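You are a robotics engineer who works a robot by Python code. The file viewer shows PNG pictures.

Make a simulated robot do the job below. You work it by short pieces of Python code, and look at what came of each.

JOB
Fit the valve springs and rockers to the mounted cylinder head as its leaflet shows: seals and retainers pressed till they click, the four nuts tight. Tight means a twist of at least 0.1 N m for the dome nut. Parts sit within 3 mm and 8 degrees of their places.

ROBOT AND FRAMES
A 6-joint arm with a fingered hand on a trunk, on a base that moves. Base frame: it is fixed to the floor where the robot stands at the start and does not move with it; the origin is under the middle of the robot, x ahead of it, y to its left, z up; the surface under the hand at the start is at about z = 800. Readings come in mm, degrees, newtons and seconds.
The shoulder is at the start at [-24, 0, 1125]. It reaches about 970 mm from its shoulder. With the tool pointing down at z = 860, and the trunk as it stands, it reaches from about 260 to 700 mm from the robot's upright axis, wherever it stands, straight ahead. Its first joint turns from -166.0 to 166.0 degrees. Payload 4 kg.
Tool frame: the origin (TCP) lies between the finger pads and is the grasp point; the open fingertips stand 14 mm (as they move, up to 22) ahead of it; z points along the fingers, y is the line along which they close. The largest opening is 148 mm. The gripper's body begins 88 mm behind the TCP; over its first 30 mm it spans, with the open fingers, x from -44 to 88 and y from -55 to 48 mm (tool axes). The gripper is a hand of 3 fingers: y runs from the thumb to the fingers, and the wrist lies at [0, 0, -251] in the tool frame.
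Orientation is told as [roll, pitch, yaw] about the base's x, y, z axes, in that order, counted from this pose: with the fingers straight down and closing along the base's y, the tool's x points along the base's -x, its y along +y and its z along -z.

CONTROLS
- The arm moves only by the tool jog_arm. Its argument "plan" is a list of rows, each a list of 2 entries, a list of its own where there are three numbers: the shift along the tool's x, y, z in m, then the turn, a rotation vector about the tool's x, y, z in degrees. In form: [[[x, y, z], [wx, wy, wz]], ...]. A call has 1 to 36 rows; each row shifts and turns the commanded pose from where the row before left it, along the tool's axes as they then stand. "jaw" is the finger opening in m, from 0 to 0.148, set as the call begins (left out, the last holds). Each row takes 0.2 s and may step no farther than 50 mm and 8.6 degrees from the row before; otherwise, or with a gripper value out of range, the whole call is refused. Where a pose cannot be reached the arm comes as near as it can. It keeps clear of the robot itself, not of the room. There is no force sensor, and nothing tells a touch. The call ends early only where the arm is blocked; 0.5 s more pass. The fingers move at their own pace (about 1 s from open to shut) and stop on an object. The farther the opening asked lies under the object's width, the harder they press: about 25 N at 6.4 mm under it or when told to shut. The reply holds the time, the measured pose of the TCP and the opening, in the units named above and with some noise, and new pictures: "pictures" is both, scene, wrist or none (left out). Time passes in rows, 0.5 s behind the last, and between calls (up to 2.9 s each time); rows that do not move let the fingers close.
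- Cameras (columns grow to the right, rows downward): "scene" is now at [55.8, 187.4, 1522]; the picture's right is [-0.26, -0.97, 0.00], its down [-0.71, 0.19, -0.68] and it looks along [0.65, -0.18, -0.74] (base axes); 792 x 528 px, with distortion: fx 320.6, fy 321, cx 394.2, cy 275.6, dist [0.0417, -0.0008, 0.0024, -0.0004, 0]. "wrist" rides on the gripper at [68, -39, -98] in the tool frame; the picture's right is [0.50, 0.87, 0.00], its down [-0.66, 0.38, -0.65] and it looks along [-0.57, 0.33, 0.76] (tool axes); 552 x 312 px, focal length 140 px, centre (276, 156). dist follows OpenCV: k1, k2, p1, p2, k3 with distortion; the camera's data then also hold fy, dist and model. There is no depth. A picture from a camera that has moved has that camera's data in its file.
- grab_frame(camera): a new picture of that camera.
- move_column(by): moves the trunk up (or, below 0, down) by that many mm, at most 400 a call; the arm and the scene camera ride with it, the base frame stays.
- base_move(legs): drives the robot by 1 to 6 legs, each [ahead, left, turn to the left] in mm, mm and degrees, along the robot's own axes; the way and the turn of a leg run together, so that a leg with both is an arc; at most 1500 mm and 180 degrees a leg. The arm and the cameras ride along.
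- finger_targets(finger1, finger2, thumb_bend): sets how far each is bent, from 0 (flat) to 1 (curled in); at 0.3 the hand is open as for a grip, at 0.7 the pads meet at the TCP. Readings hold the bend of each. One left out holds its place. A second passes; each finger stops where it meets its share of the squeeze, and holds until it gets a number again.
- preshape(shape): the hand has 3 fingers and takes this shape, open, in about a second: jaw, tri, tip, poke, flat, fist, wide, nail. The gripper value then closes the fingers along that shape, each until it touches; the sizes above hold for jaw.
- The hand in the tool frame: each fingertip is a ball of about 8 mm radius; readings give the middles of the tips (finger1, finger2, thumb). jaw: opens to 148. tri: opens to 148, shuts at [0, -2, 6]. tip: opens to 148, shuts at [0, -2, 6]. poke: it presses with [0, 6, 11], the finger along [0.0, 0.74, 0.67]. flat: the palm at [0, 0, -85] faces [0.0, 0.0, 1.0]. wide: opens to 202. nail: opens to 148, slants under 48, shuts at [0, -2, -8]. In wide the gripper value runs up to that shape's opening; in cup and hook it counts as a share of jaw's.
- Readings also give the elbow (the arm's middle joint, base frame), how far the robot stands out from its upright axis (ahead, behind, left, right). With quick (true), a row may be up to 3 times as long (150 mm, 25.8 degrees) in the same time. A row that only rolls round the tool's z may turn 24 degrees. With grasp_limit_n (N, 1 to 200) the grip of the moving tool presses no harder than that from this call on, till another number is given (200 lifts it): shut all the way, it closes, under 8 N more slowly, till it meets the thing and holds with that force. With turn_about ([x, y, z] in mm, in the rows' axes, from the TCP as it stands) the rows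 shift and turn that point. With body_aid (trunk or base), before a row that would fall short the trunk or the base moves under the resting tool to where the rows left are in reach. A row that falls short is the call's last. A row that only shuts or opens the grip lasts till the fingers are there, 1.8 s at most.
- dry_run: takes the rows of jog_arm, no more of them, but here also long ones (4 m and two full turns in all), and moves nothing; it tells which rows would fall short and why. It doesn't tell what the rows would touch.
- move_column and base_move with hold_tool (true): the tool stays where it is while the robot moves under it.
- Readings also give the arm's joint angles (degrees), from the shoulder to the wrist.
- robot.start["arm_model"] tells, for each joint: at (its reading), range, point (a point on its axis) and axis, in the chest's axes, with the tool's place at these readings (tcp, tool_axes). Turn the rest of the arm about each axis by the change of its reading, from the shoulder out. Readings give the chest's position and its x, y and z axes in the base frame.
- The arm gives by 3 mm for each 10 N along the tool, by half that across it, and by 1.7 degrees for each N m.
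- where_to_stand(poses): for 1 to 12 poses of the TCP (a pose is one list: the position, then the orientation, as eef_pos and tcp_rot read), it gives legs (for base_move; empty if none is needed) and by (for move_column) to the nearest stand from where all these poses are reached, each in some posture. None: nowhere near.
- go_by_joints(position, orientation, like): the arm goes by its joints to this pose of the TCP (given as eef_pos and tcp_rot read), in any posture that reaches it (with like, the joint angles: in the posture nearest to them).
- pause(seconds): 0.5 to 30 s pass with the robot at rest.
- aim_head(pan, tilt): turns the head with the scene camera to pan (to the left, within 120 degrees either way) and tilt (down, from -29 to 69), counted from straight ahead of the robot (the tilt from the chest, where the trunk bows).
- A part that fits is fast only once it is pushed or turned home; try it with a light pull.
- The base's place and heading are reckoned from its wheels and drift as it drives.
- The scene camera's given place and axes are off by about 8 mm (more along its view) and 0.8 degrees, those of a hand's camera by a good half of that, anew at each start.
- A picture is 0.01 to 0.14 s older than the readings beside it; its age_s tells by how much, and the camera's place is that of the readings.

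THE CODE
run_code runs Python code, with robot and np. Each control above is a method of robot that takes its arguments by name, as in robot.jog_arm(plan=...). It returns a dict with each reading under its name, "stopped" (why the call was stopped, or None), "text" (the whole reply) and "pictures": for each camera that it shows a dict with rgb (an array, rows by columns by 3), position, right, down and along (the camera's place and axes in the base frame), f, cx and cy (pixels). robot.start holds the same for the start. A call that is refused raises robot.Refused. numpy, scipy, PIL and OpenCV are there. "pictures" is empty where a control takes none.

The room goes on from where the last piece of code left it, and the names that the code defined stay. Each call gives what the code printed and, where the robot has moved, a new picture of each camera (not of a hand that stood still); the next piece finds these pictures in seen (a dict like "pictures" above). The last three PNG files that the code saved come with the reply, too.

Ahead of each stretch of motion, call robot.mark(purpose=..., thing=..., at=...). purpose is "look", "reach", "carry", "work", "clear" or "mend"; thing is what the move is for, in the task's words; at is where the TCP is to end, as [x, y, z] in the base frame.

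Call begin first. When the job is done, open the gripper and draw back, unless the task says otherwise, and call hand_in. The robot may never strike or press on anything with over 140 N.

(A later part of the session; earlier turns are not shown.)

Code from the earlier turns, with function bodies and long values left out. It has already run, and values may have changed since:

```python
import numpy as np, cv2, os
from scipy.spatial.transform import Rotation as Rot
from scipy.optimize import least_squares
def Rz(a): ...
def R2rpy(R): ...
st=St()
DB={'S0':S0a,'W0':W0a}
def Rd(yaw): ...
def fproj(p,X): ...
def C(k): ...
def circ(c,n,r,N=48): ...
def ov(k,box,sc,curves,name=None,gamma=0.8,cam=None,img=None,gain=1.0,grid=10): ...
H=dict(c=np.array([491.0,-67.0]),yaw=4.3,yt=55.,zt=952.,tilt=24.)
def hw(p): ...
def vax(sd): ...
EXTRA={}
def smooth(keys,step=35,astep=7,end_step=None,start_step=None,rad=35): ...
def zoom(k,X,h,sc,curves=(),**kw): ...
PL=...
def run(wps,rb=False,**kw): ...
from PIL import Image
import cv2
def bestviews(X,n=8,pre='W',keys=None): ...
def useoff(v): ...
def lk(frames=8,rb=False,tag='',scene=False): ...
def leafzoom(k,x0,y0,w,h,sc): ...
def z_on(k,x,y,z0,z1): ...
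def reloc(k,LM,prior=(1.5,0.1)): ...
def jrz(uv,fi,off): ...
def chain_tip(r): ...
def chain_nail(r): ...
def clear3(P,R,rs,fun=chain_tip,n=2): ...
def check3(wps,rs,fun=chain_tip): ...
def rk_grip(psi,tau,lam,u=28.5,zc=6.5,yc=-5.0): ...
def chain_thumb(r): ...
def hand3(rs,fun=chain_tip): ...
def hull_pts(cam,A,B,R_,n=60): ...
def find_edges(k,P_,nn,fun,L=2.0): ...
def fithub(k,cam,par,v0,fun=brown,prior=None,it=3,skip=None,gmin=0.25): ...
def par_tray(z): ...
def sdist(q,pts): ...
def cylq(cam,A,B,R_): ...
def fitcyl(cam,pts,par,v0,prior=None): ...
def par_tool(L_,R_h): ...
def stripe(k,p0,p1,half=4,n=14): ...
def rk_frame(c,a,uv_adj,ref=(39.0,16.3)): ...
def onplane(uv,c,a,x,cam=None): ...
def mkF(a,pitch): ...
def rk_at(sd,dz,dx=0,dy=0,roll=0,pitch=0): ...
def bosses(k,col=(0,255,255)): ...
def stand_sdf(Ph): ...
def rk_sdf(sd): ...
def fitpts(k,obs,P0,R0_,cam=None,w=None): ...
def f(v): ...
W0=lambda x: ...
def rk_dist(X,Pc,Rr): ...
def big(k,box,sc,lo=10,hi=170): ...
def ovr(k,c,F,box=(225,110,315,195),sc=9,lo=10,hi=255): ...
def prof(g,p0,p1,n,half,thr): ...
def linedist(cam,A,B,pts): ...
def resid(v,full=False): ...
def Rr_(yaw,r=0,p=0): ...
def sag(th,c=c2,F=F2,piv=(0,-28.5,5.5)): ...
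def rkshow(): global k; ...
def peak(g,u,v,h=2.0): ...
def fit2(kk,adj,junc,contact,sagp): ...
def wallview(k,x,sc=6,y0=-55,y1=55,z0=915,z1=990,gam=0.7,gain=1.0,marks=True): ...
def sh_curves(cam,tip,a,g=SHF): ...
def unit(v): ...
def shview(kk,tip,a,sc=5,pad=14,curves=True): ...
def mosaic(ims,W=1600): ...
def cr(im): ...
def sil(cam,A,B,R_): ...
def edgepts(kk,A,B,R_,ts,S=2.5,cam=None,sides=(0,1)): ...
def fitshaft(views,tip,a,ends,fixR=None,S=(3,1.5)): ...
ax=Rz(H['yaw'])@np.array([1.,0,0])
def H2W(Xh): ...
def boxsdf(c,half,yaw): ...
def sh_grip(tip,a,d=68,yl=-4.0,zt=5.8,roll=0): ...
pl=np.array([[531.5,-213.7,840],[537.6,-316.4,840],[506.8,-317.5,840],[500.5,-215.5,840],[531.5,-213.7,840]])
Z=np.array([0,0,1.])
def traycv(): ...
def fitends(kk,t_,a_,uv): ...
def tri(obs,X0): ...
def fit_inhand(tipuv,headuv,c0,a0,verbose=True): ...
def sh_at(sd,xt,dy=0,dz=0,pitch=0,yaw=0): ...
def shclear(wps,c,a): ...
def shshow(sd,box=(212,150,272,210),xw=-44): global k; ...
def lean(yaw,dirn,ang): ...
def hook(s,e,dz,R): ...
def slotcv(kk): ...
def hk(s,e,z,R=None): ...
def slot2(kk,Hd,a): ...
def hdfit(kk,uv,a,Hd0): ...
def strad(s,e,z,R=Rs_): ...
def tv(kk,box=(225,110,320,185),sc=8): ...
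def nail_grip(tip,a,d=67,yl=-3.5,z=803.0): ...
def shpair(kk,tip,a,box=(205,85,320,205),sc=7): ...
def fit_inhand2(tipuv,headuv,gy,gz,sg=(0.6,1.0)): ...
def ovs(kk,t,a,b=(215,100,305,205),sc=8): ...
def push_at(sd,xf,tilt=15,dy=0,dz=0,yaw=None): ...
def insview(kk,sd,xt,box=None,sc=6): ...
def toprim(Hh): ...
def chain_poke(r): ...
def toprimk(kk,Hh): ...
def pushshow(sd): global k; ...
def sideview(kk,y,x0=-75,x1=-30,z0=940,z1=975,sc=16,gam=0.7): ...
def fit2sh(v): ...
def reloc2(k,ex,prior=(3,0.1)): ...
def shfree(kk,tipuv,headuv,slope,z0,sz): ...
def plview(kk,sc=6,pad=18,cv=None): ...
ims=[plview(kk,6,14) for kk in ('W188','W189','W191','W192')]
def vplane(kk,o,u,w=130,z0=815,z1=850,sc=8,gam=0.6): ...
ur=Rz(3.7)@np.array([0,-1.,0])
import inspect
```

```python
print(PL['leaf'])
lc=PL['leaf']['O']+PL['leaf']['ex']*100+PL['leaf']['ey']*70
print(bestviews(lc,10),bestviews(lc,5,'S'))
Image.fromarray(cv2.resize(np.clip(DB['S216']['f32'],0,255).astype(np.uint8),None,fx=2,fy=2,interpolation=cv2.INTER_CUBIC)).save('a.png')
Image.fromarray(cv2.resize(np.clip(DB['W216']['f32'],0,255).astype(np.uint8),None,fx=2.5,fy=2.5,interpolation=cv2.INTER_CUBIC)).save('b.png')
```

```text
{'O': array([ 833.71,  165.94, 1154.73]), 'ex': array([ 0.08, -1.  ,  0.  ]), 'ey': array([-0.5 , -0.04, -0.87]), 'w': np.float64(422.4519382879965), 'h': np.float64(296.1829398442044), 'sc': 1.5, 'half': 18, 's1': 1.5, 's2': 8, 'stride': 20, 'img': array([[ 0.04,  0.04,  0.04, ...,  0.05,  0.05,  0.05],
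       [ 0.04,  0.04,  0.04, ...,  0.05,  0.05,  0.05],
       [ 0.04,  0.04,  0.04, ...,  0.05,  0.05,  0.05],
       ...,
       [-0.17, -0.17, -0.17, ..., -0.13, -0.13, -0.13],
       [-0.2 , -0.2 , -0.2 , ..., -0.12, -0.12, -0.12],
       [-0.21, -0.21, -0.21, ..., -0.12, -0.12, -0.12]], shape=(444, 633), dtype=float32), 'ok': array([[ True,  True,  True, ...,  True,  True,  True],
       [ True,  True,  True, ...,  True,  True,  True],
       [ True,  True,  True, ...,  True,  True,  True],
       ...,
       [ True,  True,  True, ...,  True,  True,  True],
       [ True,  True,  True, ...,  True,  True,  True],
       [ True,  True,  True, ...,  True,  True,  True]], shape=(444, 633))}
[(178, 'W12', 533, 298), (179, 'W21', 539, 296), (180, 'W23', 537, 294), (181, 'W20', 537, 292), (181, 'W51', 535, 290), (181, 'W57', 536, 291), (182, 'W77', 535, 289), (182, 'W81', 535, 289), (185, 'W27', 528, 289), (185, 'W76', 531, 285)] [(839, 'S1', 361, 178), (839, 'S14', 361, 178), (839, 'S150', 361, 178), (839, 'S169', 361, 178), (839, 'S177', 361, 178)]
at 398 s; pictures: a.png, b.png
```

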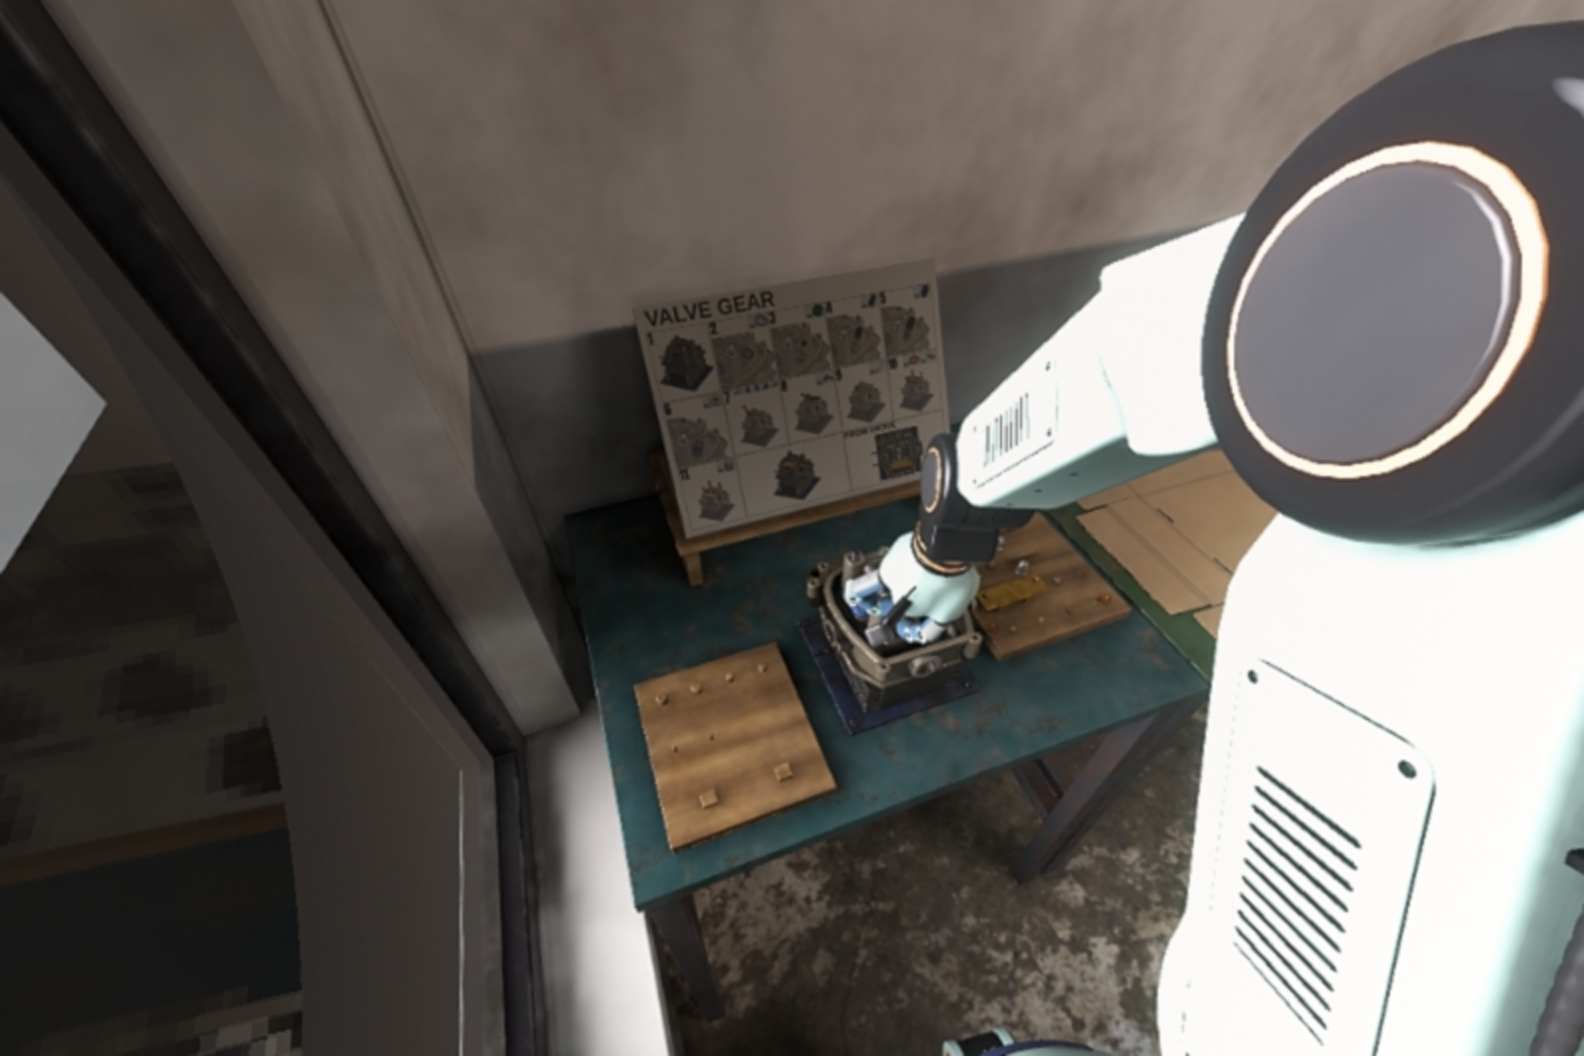

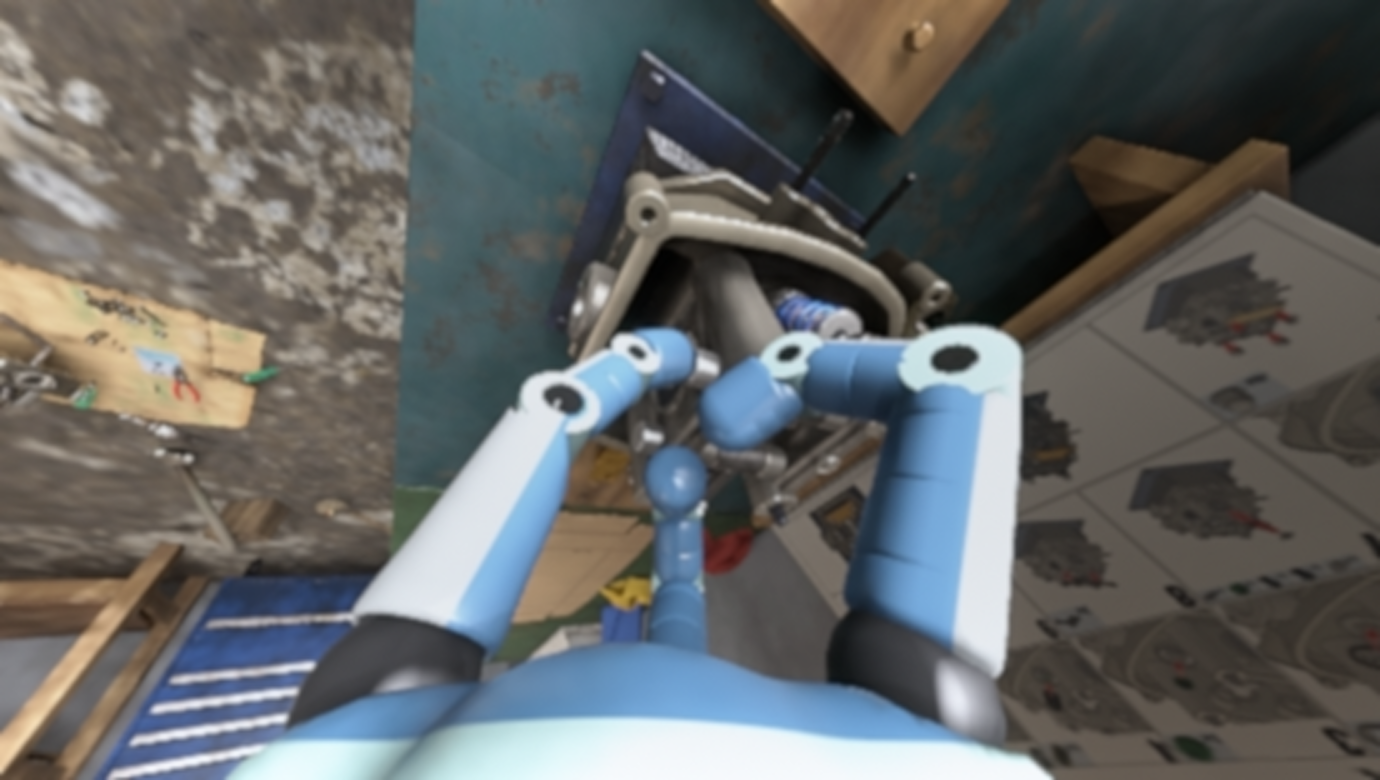

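```python
q=PL['leaf']
def lp(x,y): return q['O']+q['ex']*x+q['ey']*y
ims=[]
for (x0,y0,w,h) in [(335,120,88,92),(0,205,90,90),(110,205,130,90),(290,205,132,90)]:
    bv=bestviews(lp(x0+w/2,y0+h/2),6); print(bv)
    for b in bv[:2]:
        ims.append(leafzoom(b[1],x0,y0,w,h,4))
Image.fromarray(mosaic(ims)).save('a.png')
```

```text
[(137, 'W3', 193, 102), (172, 'W4', 198, 142), (202, 'W87', 39, 220), (202, 'W98', 38, 218), (203, 'W88', 41, 220), (203, 'W89', 41, 220)]
[(137, 'W4', 518, 56), (142, 'W173', 523, 159), (149, 'W172', 512, 156), (149, 'W175', 510, 155), (172, 'W174', 476, 155), (174, 'W176', 476, 141)]
[(137, 'W4', 385, 58), (149, 'W16', 490, 71), (149, 'W17', 490, 71), (149, 'W25', 485, 71), (155, 'W166', 72, 298), (167, 'W169', 87, 278)]
[(68, 'W160', 15, 255), (108, 'W144', 477, 228), (109, 'W145', 476, 228), (137, 'W4', 201, 60), (202, 'W2', 160, 62), (224, 'W37', 26, 260)]
at 398 s; pictures: a.png
```

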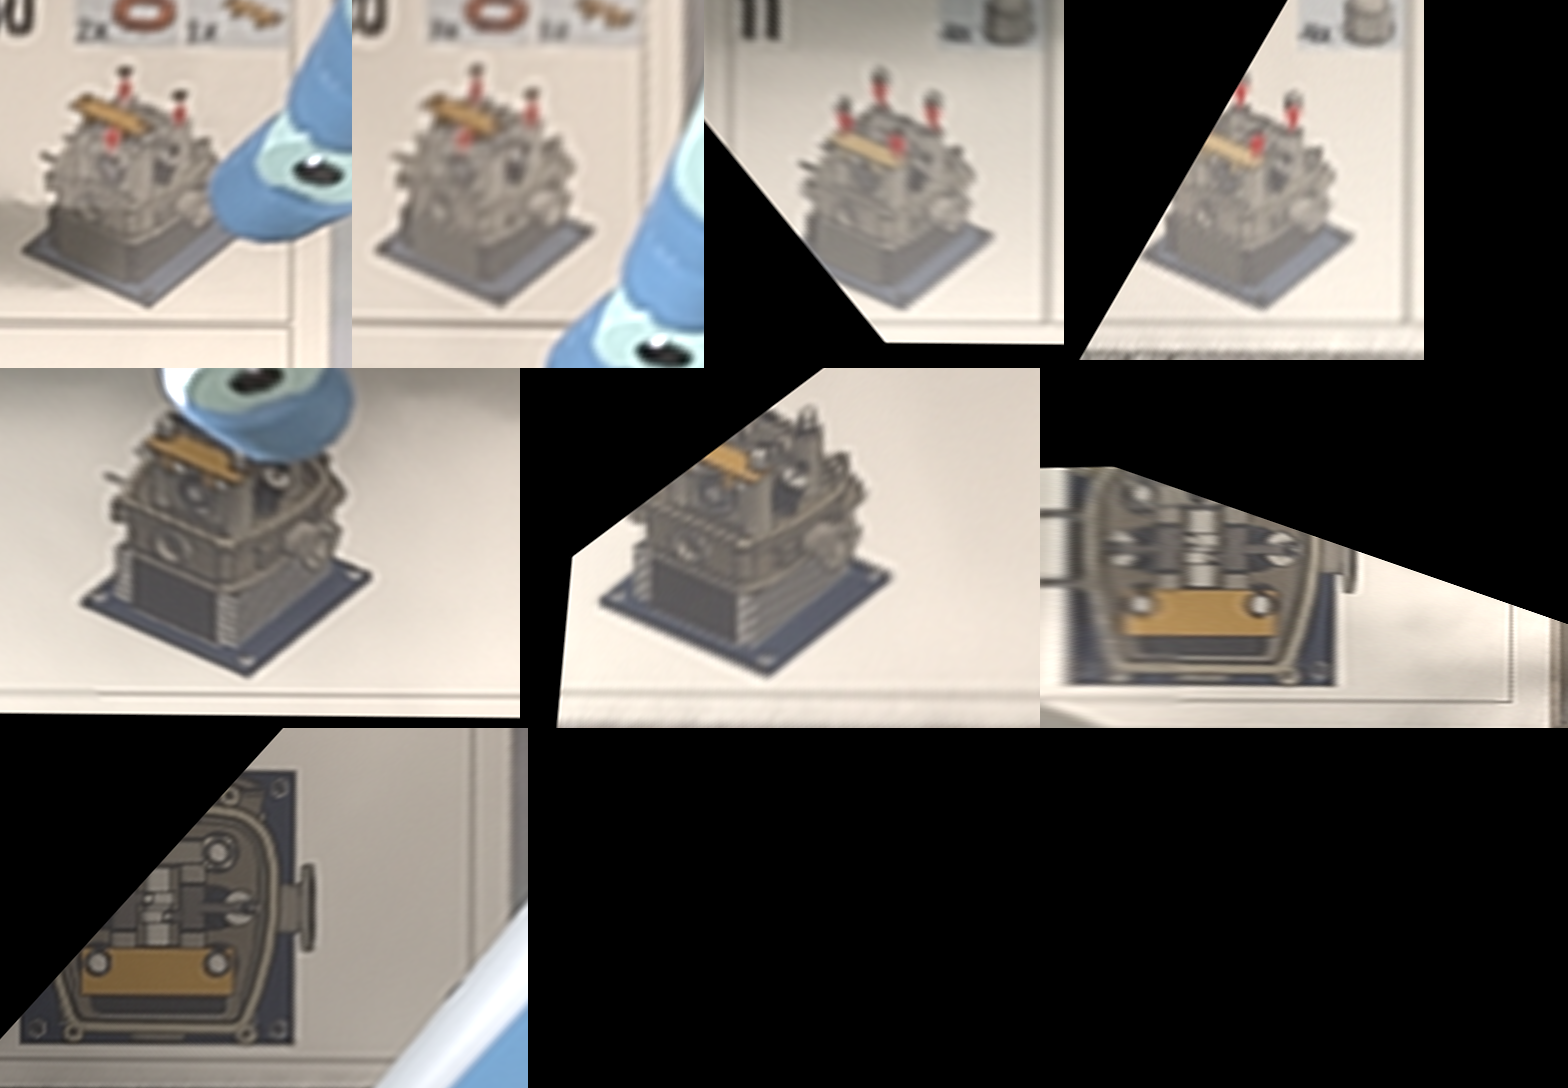

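```python
seen_=set()
for P,R,r in st.log:
    if r.get('shape')=='nail':
        t=np.array(r['fingertips']); rr=np.hypot(t[:,0],t[:,1]); key=tuple(np.round(rr/1.5))
        if key in seen_: continue
        seen_.add(key); print(r['time_s'],r['grip_width'],rr.round(1),t[:,2],r['bend'])
```

```text
13.8 59.9 [30.5 31.2 44.1] [-6.7 -7.   4.2] [0.61, 0.61, 0.49]
15.6 38.3 [26.9 26.7 26.6] [-7.5 -7.9 -8.2] [0.64, 0.64, 0.53]
17.2 21.6 [18.2 16.5 19.7] [-7.7 -8.4 -8. ] [0.7, 0.71, 0.56]
18.8 21.3 [17.1 16.  19.7] [-8.4 -8.2 -8. ] [0.7, 0.71, 0.56]
27.1 29.7 [22.9 22.4 22. ] [-8.  -7.8 -9.1] [0.66, 0.67, 0.55]
64.6 28.5 [21.  19.  24.5] [-7.5 -7.8 -9.5] [0.69, 0.69, 0.53]
65.7 22.9 [18.8 19.1 19.8] [-7.9 -8.  -8.1] [0.7, 0.7, 0.57]
66.9 8.6 [12.2  9.8 12.7] [-9.  -8.8 -9. ] [0.73, 0.74, 0.61]
68.4 7.5 [12.   9.8 10.6] [-8.2 -8.8 -9.1] [0.73, 0.74, 0.61]
71.5 7.5 [10.9  9.8 12.2] [-9.2 -8.8 -8.1] [0.73, 0.74, 0.61]
73.4 7.8 [10.9 11.4 10.8] [-9.2 -8.8 -8.1] [0.73, 0.73, 0.61]
74.7 11.3 [12.1 11.4 11.6] [-10.4  -8.8  -9.6] [0.74, 0.74, 0.61]
76.7 8.4 [11.  11.1 11.2] [-9.8 -8.2 -9. ] [0.73, 0.73, 0.61]
87.4 6.3 [ 8.2  8.5 12. ] [ -9.9 -10.5  -7.8] [0.74, 0.75, 0.61]
91.2 25.5 [20.8 21.2 21.2] [-8.  -8.3 -7.9] [0.69, 0.68, 0.56]
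92.4 26.4 [20.8 20.  21.2] [-8.  -9.2 -7.9] [0.69, 0.69, 0.56]
93.7 14.2 [13.9 13.4 15.7] [-8.8 -8.7 -8.3] [0.72, 0.72, 0.59]
102.6 14.6 [14.3 13.4 14.7] [-9.3 -8.7 -9.4] [0.72, 0.72, 0.59]
107.3 22.5 [19.  18.4 19.7] [-7.8 -9.2 -8.4] [0.7, 0.7, 0.57]
109.9 32.3 [24.9 24.4 24.6] [-8.1 -8.  -8.3] [0.66, 0.66, 0.54]
112.8 19.8 [16.2 17.1 18.5] [-9.4 -8.2 -9. ] [0.71, 0.71, 0.58]
117.9 19.6 [16.2 15.3 18.5] [-9.4 -9.2 -9. ] [0.71, 0.71, 0.58]
122.2 29.4 [21.6 21.6 23.6] [-8.9 -8.2 -8. ] [0.67, 0.67, 0.55]
125.3 32.6 [23.8 24.3 24.4] [-8.8 -8.2 -7.7] [0.66, 0.66, 0.54]
127.8 20.8 [17.4 17.4 17.9] [-8.2 -9.3 -8.6] [0.71, 0.71, 0.58]
131.3 20.3 [17.7 16.9 17.9] [-9.1 -9.3 -8.6] [0.71, 0.71, 0.58]
137.2 28.3 [21.9 22.1 21.3] [-7.8 -9.1 -9.3] [0.68, 0.68, 0.55]
140.3 10.9 [12.1 13.  12.2] [-9.  -9.4 -9. ] [0.73, 0.73, 0.61]
142.5 5.7 [15.1 14.6 14.2] [-5.8 -4.9 -4.6] [0.71, 0.71, 0.62]
147.1 19.3 [16.1 15.6 19. ] [-8.4 -8.9 -9.2] [0.71, 0.72, 0.57]
150.2 32.6 [25.  24.4 25.2] [-7.8 -8.  -8.2] [0.66, 0.66, 0.54]
152.5 23.0 [19.1 17.8 18.6] [-9.6 -8.6 -9.6] [0.7, 0.71, 0.57]
157.9 21.8 [18.9 16.  19.6] [-8.5 -8.5 -9.6] [0.7, 0.71, 0.57]
158.6 21.5 [19.1 16.  17.1] [ -8.9  -8.5 -10.3] [0.69, 0.71, 0.58]
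196.0 20.5 [15.5 15.3 18.1] [-10.6  -9.8  -8.8] [0.72, 0.72, 0.57]
198.7 8.7 [12.9  9.4 12.3] [-7.9 -9.3 -9. ] [0.73, 0.74, 0.61]
201.9 8.0 [12.8 10.4 12.3] [-8.9 -8.1 -9. ] [0.73, 0.74, 0.61]
209.1 4.9 [10.6  8.6  9.7] [ -8.7 -10.7  -9.2] [0.74, 0.75, 0.62]
217.9 13.8 [12.7 12.3 15.4] [-8.9 -8.3 -7.6] [0.73, 0.73, 0.59]
228.6 18.8 [16.3 17.4 17.4] [-7.7 -8.  -7.4] [0.71, 0.71, 0.58]
233.5 19.8 [15.4 17.9 17.5] [-8.5 -7.6 -9. ] [0.72, 0.7, 0.58]
237.0 18.8 [16.5 17.9 17. ] [-7.7 -9.  -9. ] [0.71, 0.71, 0.58]
242.7 27.8 [22.5 20.9 21.8] [-8.2 -8.  -8.1] [0.68, 0.68, 0.56]
256.6 28.7 [23.3 21.8 22.2] [-7.8 -8.6 -7.3] [0.67, 0.68, 0.55]
259.8 10.5 [ 9.5  6.4 10.1] [-11.9 -12.6 -11.5] [0.75, 0.77, 0.61]
262.6 29.5 [22.7 22.6 23.5] [-8.3 -8.4 -8. ] [0.67, 0.67, 0.55]
267.2 27.1 [21.8 20.7 21.4] [-7.3 -8.4 -7.7] [0.68, 0.68, 0.55]
349.3 10.8 [13.4  8.  17.7] [-9.9 -8.4 -8.3] [0.72, 0.74, 0.59]
350.0 9.0 [10.3  7.  15.3] [-9.8 -8.8 -8.2] [0.74, 0.75, 0.59]
351.2 8.6 [ 9.5  7.  15.3] [-9.8 -8.8 -8.2] [0.74, 0.75, 0.59]
375.4 30.1 [21.  20.7 25.9] [-9.3 -8.4 -6.7] [0.69, 0.69, 0.54]
378.2 7.9 [ 7.6  8.2 15.6] [-8.2 -9.5 -8.5] [0.74, 0.74, 0.59]
at 398 s; pictures: none, as the robot has not moved
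```

```python
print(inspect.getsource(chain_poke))
up=np.array([np.cos(np.radians(3.7)),np.sin(np.radians(3.7)),0]); vp=np.array([-up[1],up[0],0])
PC=np.array([519.1,-265.8,840.])
Rg=Rd(-86.3)
P1=st.P-3*ax
keys=[(P1,st.R),(P1-19*ax+[0,0,3],st.R),(np.array([405,-75,990.]),None),(np.array([415,-185,988.]),None),(np.array([500,-262,935.]),Rg)]
wps=smooth(keys,40,7,end_step=15,start_step=6)
check3(wps[3:],(18,18,2),chain_poke)
print(clear3(wps[-1][0],Rg,(82,82,82),chain_tip,4))
for w in wps: print(w[0],clear3(w[0],w[1],(18,18,2),chain_poke,1))
```

```text
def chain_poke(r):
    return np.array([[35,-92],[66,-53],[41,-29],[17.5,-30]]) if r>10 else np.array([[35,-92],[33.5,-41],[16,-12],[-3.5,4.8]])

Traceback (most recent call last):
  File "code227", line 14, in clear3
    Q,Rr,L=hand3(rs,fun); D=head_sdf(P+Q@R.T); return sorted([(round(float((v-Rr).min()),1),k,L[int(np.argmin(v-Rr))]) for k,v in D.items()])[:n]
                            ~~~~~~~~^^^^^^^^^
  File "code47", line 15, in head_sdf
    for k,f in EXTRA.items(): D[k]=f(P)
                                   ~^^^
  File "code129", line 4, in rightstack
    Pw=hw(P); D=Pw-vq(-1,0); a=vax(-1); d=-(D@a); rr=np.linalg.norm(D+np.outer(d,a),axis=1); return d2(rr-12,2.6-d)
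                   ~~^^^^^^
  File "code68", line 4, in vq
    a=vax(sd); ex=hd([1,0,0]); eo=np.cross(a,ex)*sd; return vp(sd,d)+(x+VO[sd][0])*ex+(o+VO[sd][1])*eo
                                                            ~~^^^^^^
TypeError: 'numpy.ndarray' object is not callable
at 398 s; pictures: none, as the robot has not moved
```

```python
def vp(sd,d): return hw([0,sd*H['yt'],H['zt']])-vax(sd)*d
PU=np.array([np.cos(np.radians(3.7)),np.sin(np.radians(3.7)),0]); PV=np.array([-PU[1],PU[0],0])
check3(wps[3:],(18,18,2),chain_poke)
print(clear3(wps[-1][0],Rg,(82,82,82),chain_tip,4))
for w in wps: print(w[0],clear3(w[0],w[1],(18,18,2),chain_poke,1))
```

```text
rows 7 min clear (30.6, 'tower', 'f2l2') at row 0
[(15.3, 'flange', 'f0l2'), (35.2, 'rim', 'f0l2'), (53.0, 'rkR', 'f0l0'), (55.4, 'tower', 'f0l0')]
[422.97 -51.4  962.19] [(9.2, 'wall', 'f2l2')]
[411.15 -53.83 965.68] [(21.2, 'wall', 'f2l2')]
[406.42 -67.17 980.61] [(27.4, 'wall', 'f2l2')]
[407.17 -98.89 989.57] [(30.6, 'tower', 'f2l2')]
[ 410.76 -138.32  988.85] [(31.8, 'tower', 'f2l2')]
[ 418.1  -176.85  985.61] [(39.0, 'stud', 'f0l1')]
[ 439.42 -207.12  972.78] [(44.7, 'stud', 'f0l1')]
[ 466.06 -231.26  956.16] [(44.1, 'rkR', 'f0l0')]
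[ 487.15 -250.36  943.01] [(53.8, 'rkR', 'f0l0')]
[ 500. -262.  935.] [(62.3, 'flange', 'f0l1')]
at 398 s; pictures: none, as the robot has not moved
```

```python
keys[-1]=(np.array([508,-268,930.]),Rg)
wps=smooth(keys,40,7,end_step=15,start_step=6)
print(clear3(wps[-1][0],Rg,(82,82,82),chain_tip,2))
robot.mark(purpose='reach',thing='yellow plate',at=[526.8,-260.3,835.5])
run(wps)
r=robot.preshape(shape='nail'); st.last=r; print(r['fingertips'])
k=lk(6,tag='above plate',scene=True)
Image.fromarray(ov(k,(0,0,552,312),2.8,traycv(),grid=50)).save('a.png')
Image.fromarray(zoom('S'+k[1:],hw([-45,0,960]),45,10,[])).save('b.png')
```

```text
[(19.6, 'flange', 'f0l2'), (42.4, 'rim', 'f0l2')]
t 401.0 pos [508.8, -270.3, 928.0] rot [0.0, 0.1, -86.5] w 0.0 stop None | err [ 0.8 -2.3 -2. ] aerr [ 0.1   0.01 -0.2 ] | q [27.4, 39.9, 0.0, 80.0, 4.4, 53.6, -33.3]
  tips [[16.3, 8.9, -33.2], [-16.5, 8.5, -33.4], [-0.2, 0.0, 5.6]] [0.78, 0.78, 0.9]
[[69.8, 40.2, 6.8], [-68.9, 39.9, 5.5], [0.2, -81.4, 5.6]]
  loc W217 [ 0.11  0.98 -1.19  0.02  0.03  0.03] n {'table': 21, 'leaf': 3} med 0.57 sd [0.4  0.28 0.28]
  true [ 507.41 -267.3   928.27] true-cmd [-0.59  0.7  -1.73] [-0.08 -0.05 -0.12]
  raw offset [ 2.01 -1.1   0.27] above plate
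at 402 s; pictures: scene, wrist, a.png, b.png
```

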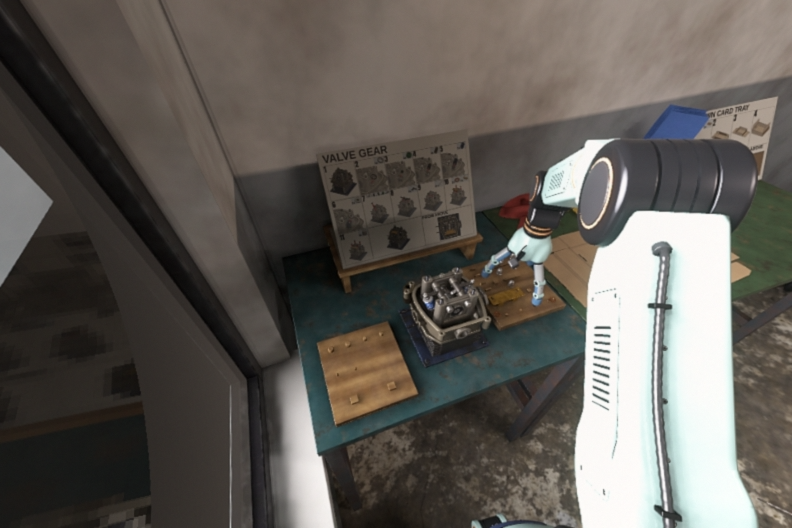

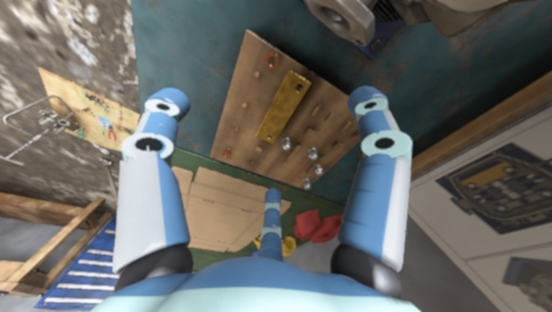

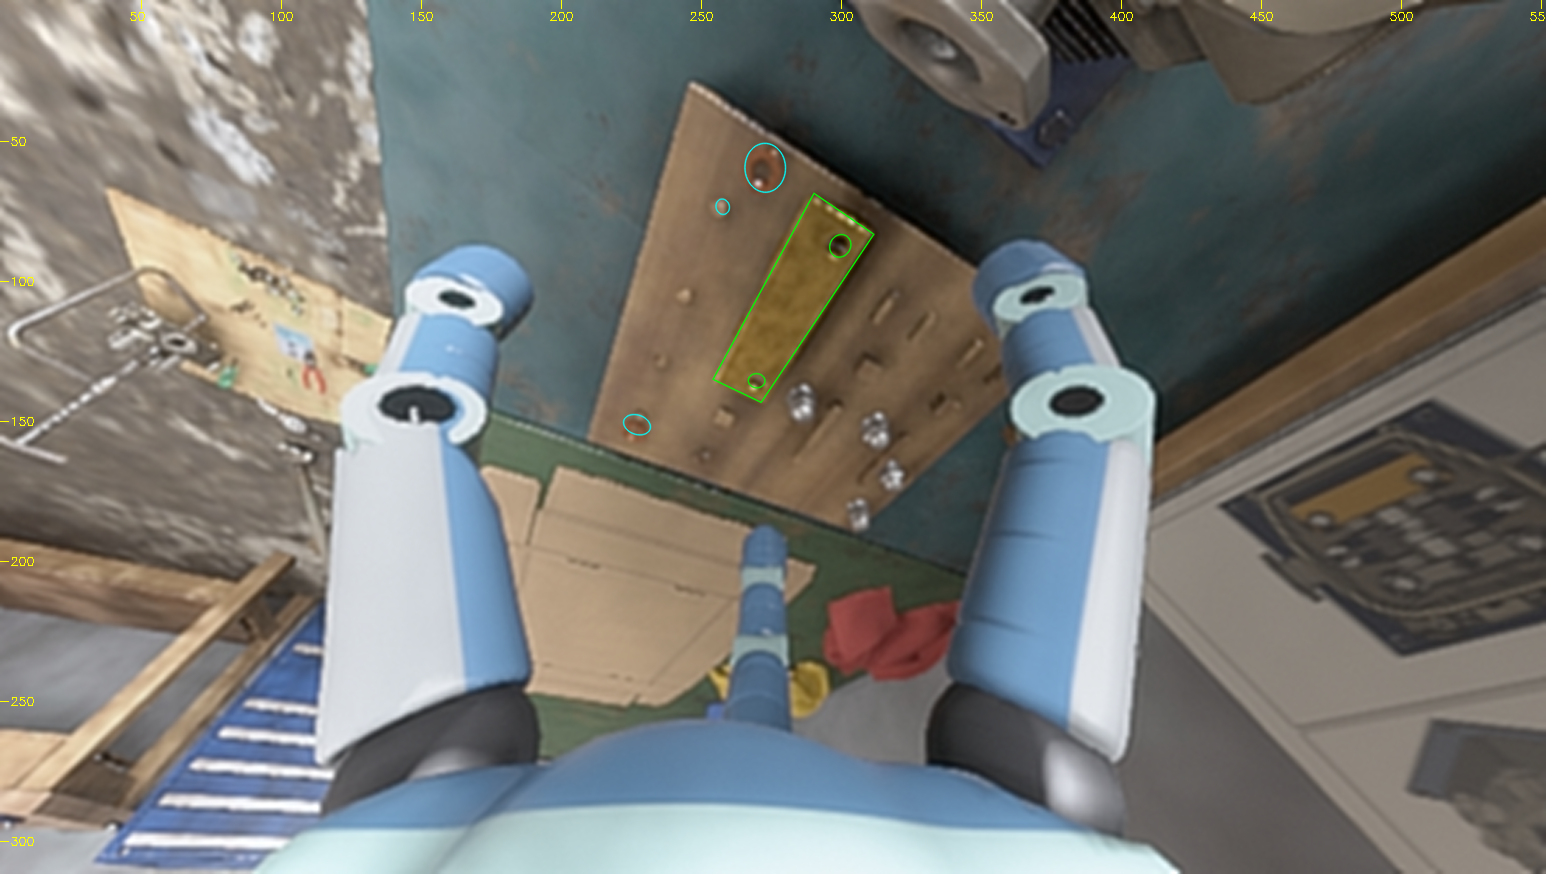

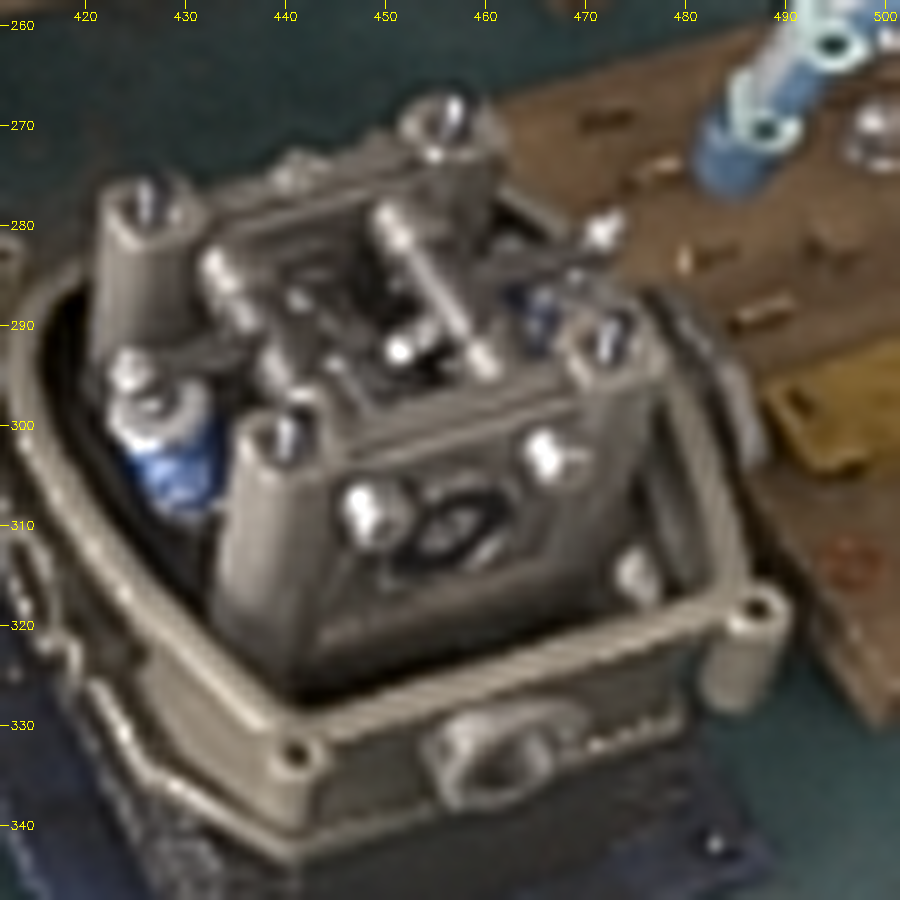

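```python
useoff([2.0,-1.1,0.3])
G=PC+8*PU+5*PV; G[2]=835.5
print(G)
wps=smooth([(G+[0,0,50],Rg),(G+[0,0,20],Rg)],22,7,end_step=8)
run(wps,jaw=0.054,grasp_limit_n=200)
k=lk(8,tag='over plate')
Image.fromarray(ov(k,(150,40,420,260),5.5,traycv(),grid=10)).save('a.png')
```

```text
[ 526.76 -260.29  835.5 ]
t 403.4 pos [528.5, -262.9, 859.0] rot [0.1, 0.0, -86.5] w 69.2 stop None | err [ 1.74 -2.61  3.5 ] aerr [ 0.01 -0.1  -0.2 ] | q [25.6, 48.0, 0.0, 76.8, 4.4, 48.4, -31.8]
  tips [[31.2, 17.9, -2.0], [-32.1, 17.7, -2.0], [0.0, -48.3, 5.8]] [0.56, 0.56, 0.48]
  loc W218 [ 0.11 -0.23 -0.2   0.   -0.01  0.  ] n {'table': 2} med 0.88 sd [0.63 0.63 0.81]
  true [ 526.56 -261.37  859.39] true-cmd [-0.2  -1.07  3.89] [-0.01 -0.09 -0.23]
  raw offset [ 1.8  -2.17  4.19] over plate
at 404 s; pictures: scene, wrist, a.png
```

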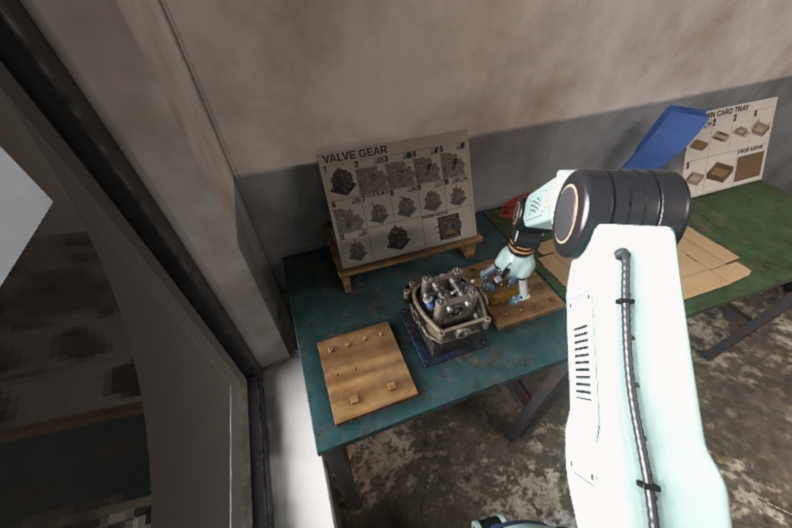

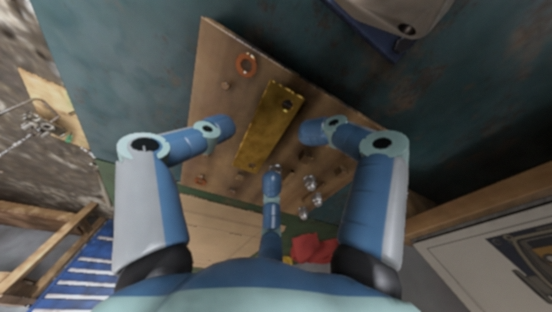

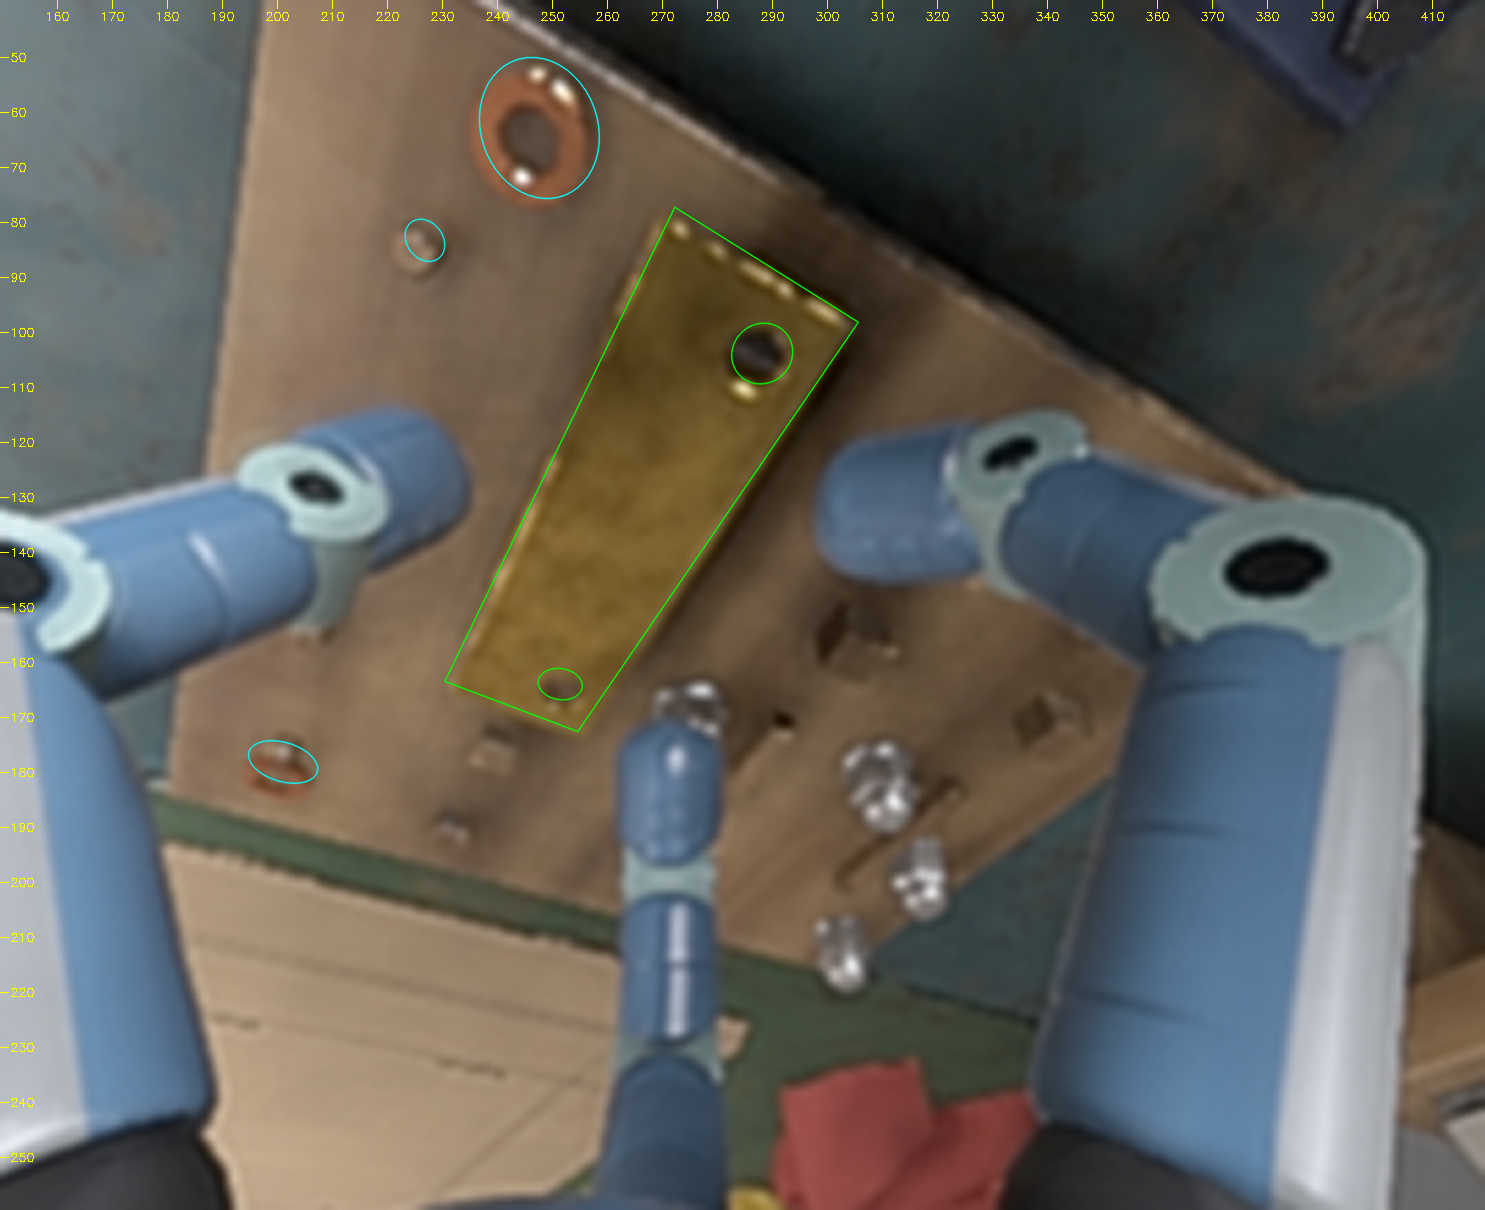

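```python
from scipy.ndimage import map_coordinates
def yel(im): return (im[...,1]-im[...,2])/(im.sum(2)+20)
ims=[]
for kk in ['W218','W217']:
    im=DB[kk]['f32']; y=yel(im); uv=fproj(C(kk),pl); lo=(uv.min(0)-10).astype(int); hi=(uv.max(0)+10).astype(int)
    g=np.clip((y-0.03)/0.2,0,1)*255
    ims.append(ov(kk,(*lo,*hi),8,traycv()[:3],img=np.repeat(g[...,None],3,2),gamma=1))
Image.fromarray(mosaic(ims)).save('a.png')
r=robot.grab_frame(camera='wrist'); print({k:v for k,v in r.items() if k not in('pictures','text')})
```

```text
{'stopped': None, 'taken': ''}
at 404 s; pictures: a.png
```

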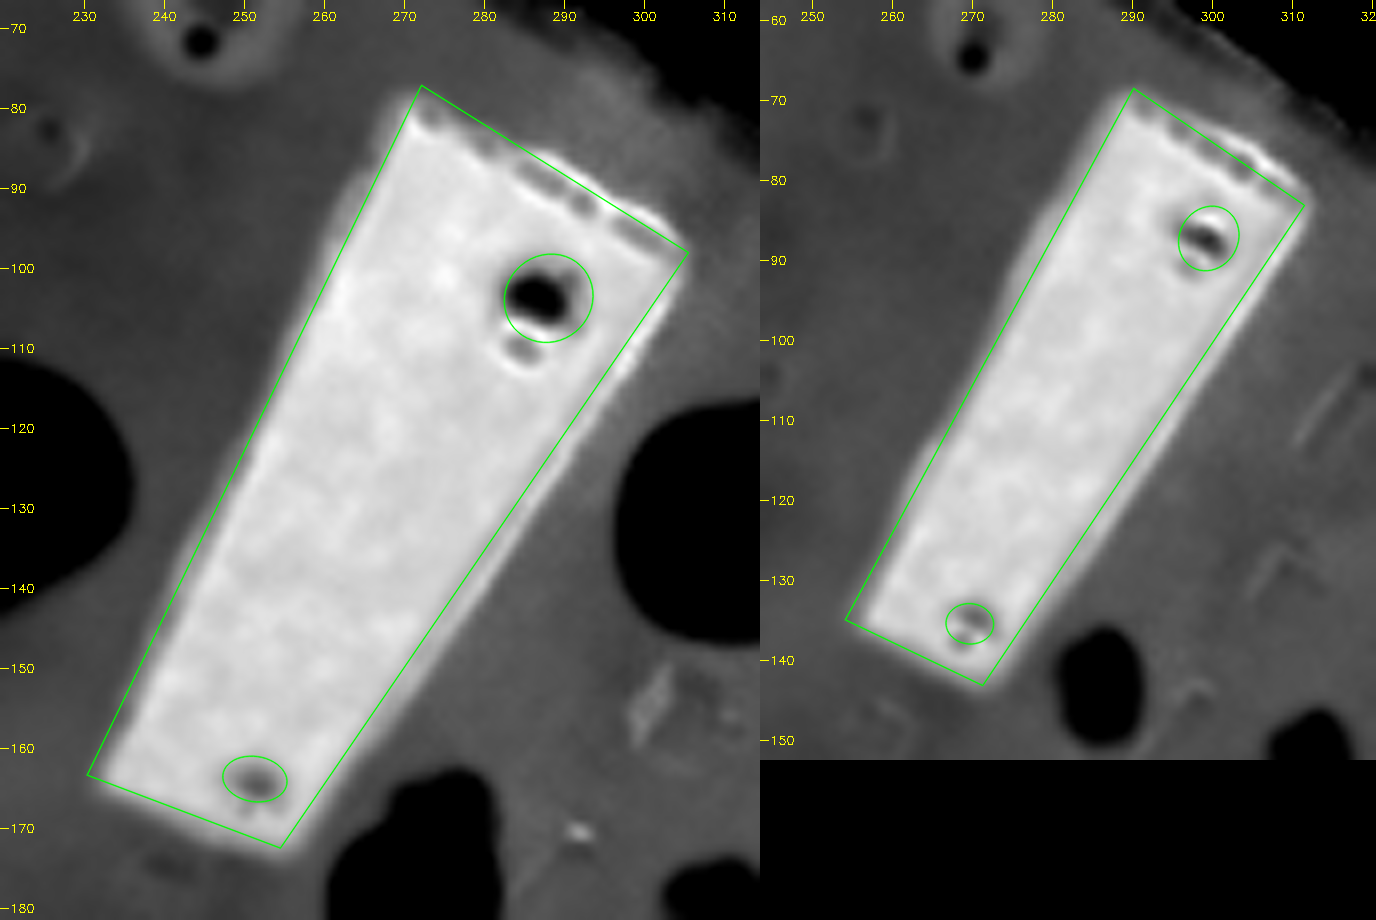

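```python
PM=dict(a=9.5,b=21.7,L=51.5,t=2.0,rh=4.6)
def plate_model(c,F,campos,pm=None,use=('far','near','left','right','hL','hR')):
    """c: midpoint of the holes on the top face, F columns u(far),v(left),n(up). returns points, outward normals (3D), labels"""
    pm=pm or PM; q=F.T@(campos-c); pts=[];tan=[];lab=[]; a,b,L,t,rh=[pm[x] for x in('a','b','L','t','rh')]
    def add(p,tn,l): pts.append(c+F@np.array(p,float)); tan.append(F@np.array(tn,float)); lab.append(l)
    if 'far' in use:
        for v in np.arange(-48,49,4): add([a,v,-t if q[0]>a else 0],[0,1,0],'far')
    if 'near' in use:
        for v in [-48,-44,-40,-36,-12,-8,-4,0,4,8,38,42,46]: add([-b,v,-t if q[0]<-b else 0],[0,-1,0],'near')
    if 'left' in use:
        for u in np.arange(-18,8,4): add([u,L,-t if q[1]>L else 0],[-1,0,0],'left')
    if 'right' in use:
        for u in np.arange(-18,8,4): add([u,-L,-t if q[1]<-L else 0],[1,0,0],'right')
    for nm,s in (('hL',1),('hR',-1)):
        if nm in use:
            d=q[:2]-[0,s*40.4]; d/=np.linalg.norm(d)
            for th in np.radians(np.arange(0,360,30)):
                e=np.array([np.cos(th),np.sin(th)]); add([rh*e[0],s*40.4+rh*e[1],0 if e@d>0 else -t],[e[1],-e[0],0],nm)
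    return np.array(pts),np.array(tan),lab
def plate_edges(k,cam,c,F,S=2.5,use=('far','near','left','right','hL','hR'),thr=8):
    im=DB[k]['f32']; f=im[...,1]-im[...,2]+0.3*(im[...,0]-im[...,2]); pts,tan,lab=plate_model(c,F,cam['position'],use=use)
    uv=fproj(cam,pts); d=fproj(cam,pts+0.2*tan)-uv; d/=np.linalg.norm(d,axis=1)[:,None]; out=[]
    ins=fproj(cam,pts+0.2*np.cross(F[:,2],tan))-uv; n=np.c_[-d[:,1],d[:,0]]; n*=np.sign((n*ins).sum(1))[:,None]
    s=np.linspace(-S-1,S+1,int((2*S+2)*10)+1); blue=(im[...,2]-im[...,0])
    for i in range(len(pts)):
        pr=0
        for l in ((-1,0,1) if lab[i][0]!='h' else (0,)):
            p=uv[i]+l*d[i]+s[:,None]*n[i]; pr=pr+map_coordinates(f,[p[:,1],p[:,0]],order=3,mode='nearest')/(3 if lab[i][0]!='h' else 1)
        if map_coordinates(blue,[p[:,1],p[:,0]],order=1,mode='nearest').max()>25: continue
        g=pr[20:]-pr[:-20]; j=g.argmax()
        if 0<j<len(g)-1 and g[j]>thr: out.append((i,uv[i]+s[10:-10][j]*n[i],n[i],g[j]))
    return out
def Fof(v): return Rot.from_rotvec(np.radians(v)).as_matrix()
def fitplate(k,c,F,cam=None,free=(0,1,2,5),prior=None,use=('far','near','left','right','hL','hR'),S=(3,2,1.5),verbose=True):
    cam=cam or C(k); x=np.zeros(6); free=list(free)
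    for S_ in S:
        E=plate_edges(k,cam,c+x[:3],F@Fof(x[3:]),S_,use); idx=[e[0] for e in E]; e=np.array([e[1] for e in E]); n=np.array([e[2] for e in E])
        def f(u):
            w=x.copy(); w[free]=u; pts,_,lab=plate_model(c+w[:3],F@Fof(w[3:]),cam['position'],use=use); r=((fproj(cam,pts[idx])-e)*n).sum(1)
            return np.r_[r,(w/np.array(prior))*0.3] if prior is not None else r
        o=least_squares(f,x[free],loss='soft_l1',f_scale=0.3); x[free]=o.x
    lab=np.array(plate_model(c,F,cam['position'],use=use)[2])[idx]; res=o.fun[:len(idx)]
    if verbose: print(k,'d',x,'n',len(idx),{l:(int((lab==l).sum()),round(float(np.median(res[lab==l])),2)) for l in use if (lab==l).any()},'mad',np.median(abs(res)).round(2),'sd',(np.sqrt(np.diag(np.linalg.inv(o.jac.T@o.jac)))*0.3))
    return c+x[:3],F@Fof(x[3:]),e
def plate_cv(c,F,col=(0,255,0)):
    a,b,L,t,rh=[PM[x] for x in('a','b','L','t','rh')]
    o=np.array([[a,L,0],[a,-L,0],[-b,-L,0],[-b,L,0],[a,L,0]])@F.T+c
    return [(o,col)]+[(circ(c+F@[0,s*40.4,0],F[:,2],rh),col) for s in(-1,1)]
c0=np.array([525.0,-265.25,840.]); F0=Rz(3.9)
ims=[]
for kk in ['W218','W217','W204','W205','W207','W145','W146']:
    try:
        c,F,e=fitplate(kk,c0,F0)
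        uv=fproj(C(kk),pl); lo=np.maximum(uv.min(0)-10,0).astype(int); hi=(uv.max(0)+10).astype(int)
        a=ov(kk,(*lo,*hi),6,plate_cv(c,F),gamma=0.7)
        for p in e: cv2.circle(a,tuple(((p-lo+.5)*6).astype(int)),2,(255,0,0),-1)
        ims.append(a)
    except Exception as ex: print(kk,ex)
Image.fromarray(mosaic(ims)).save('a.png')
```

```text
W218 d [ 0.38 -0.95  1.15  0.    0.    0.97] n 76 {'far': (25, 0.4), 'near': (13, 0.27), 'left': (7, -0.2), 'right': (7, -0.09), 'hL': (12, 0.49), 'hR': (12, -0.06)} mad 0.3 sd [0.09 0.14 0.23 0.12]
W217 d [ 0.52 -0.1  -0.32  0.    0.    0.8 ] n 75 {'far': (25, 0.19), 'near': (13, 0.2), 'left': (7, 0.06), 'right': (7, 0.02), 'hL': (11, 0.4), 'hR': (12, 0.35)} mad 0.22 sd [0.15 0.17 0.43 0.15]
W204 d [-0.62  0.85  0.73  0.    0.    0.34] n 40 {'far': (20, -0.07), 'near': (1, 0.09), 'right': (7, -0.07), 'hR': (12, -0.25)} mad 0.15 sd [0.55 1.15 1.03 0.26]
W205 d [-1.32  0.72  0.53  0.    0.    0.77] n 37 {'far': (17, -0.1), 'near': (1, 0.18), 'right': (7, -0.08), 'hR': (12, -0.5)} mad 0.21 sd [0.66 1.31 0.91 0.33]
W207 d [ 1.12 -0.35  3.44  0.    0.    0.32] n 37 {'far': (21, -0.1), 'right': (4, 0.08), 'hR': (12, -0.17)} mad 0.1 sd [1.2  2.16 2.16 0.29]
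W145 d [-0.18 -0.66 -0.34  0.    0.   -0.19] n 73 {'far': (25, 0.37), 'near': (13, 0.17), 'left': (4, -0.59), 'right': (7, -0.29), 'hL': (12, 0.29), 'hR': (12, -0.14)} mad 0.33 sd [0.09 0.19 0.32 0.1 ]
W146 d [ 0.07 -0.32  0.38  0.    0.    0.1 ] n 46 {'far': (15, 0.09), 'near': (12, -0.03), 'left': (7, 0.09), 'hL': (12, 0.1)} mad 0.19 sd [0.18 0.09 0.46 0.13]
at 404 s; pictures: none, as the robot has not moved
```

```python
print([i.shape for i in ims])
Image.fromarray(mosaic([ims[0],ims[1],ims[2],ims[5]])).save('a.png')
```

```text
[(690, 570, 3), (570, 462, 3), (408, 516, 3), (396, 534, 3), (408, 486, 3), (768, 450, 3), (912, 492, 3)]
at 404 s; pictures: a.png
```

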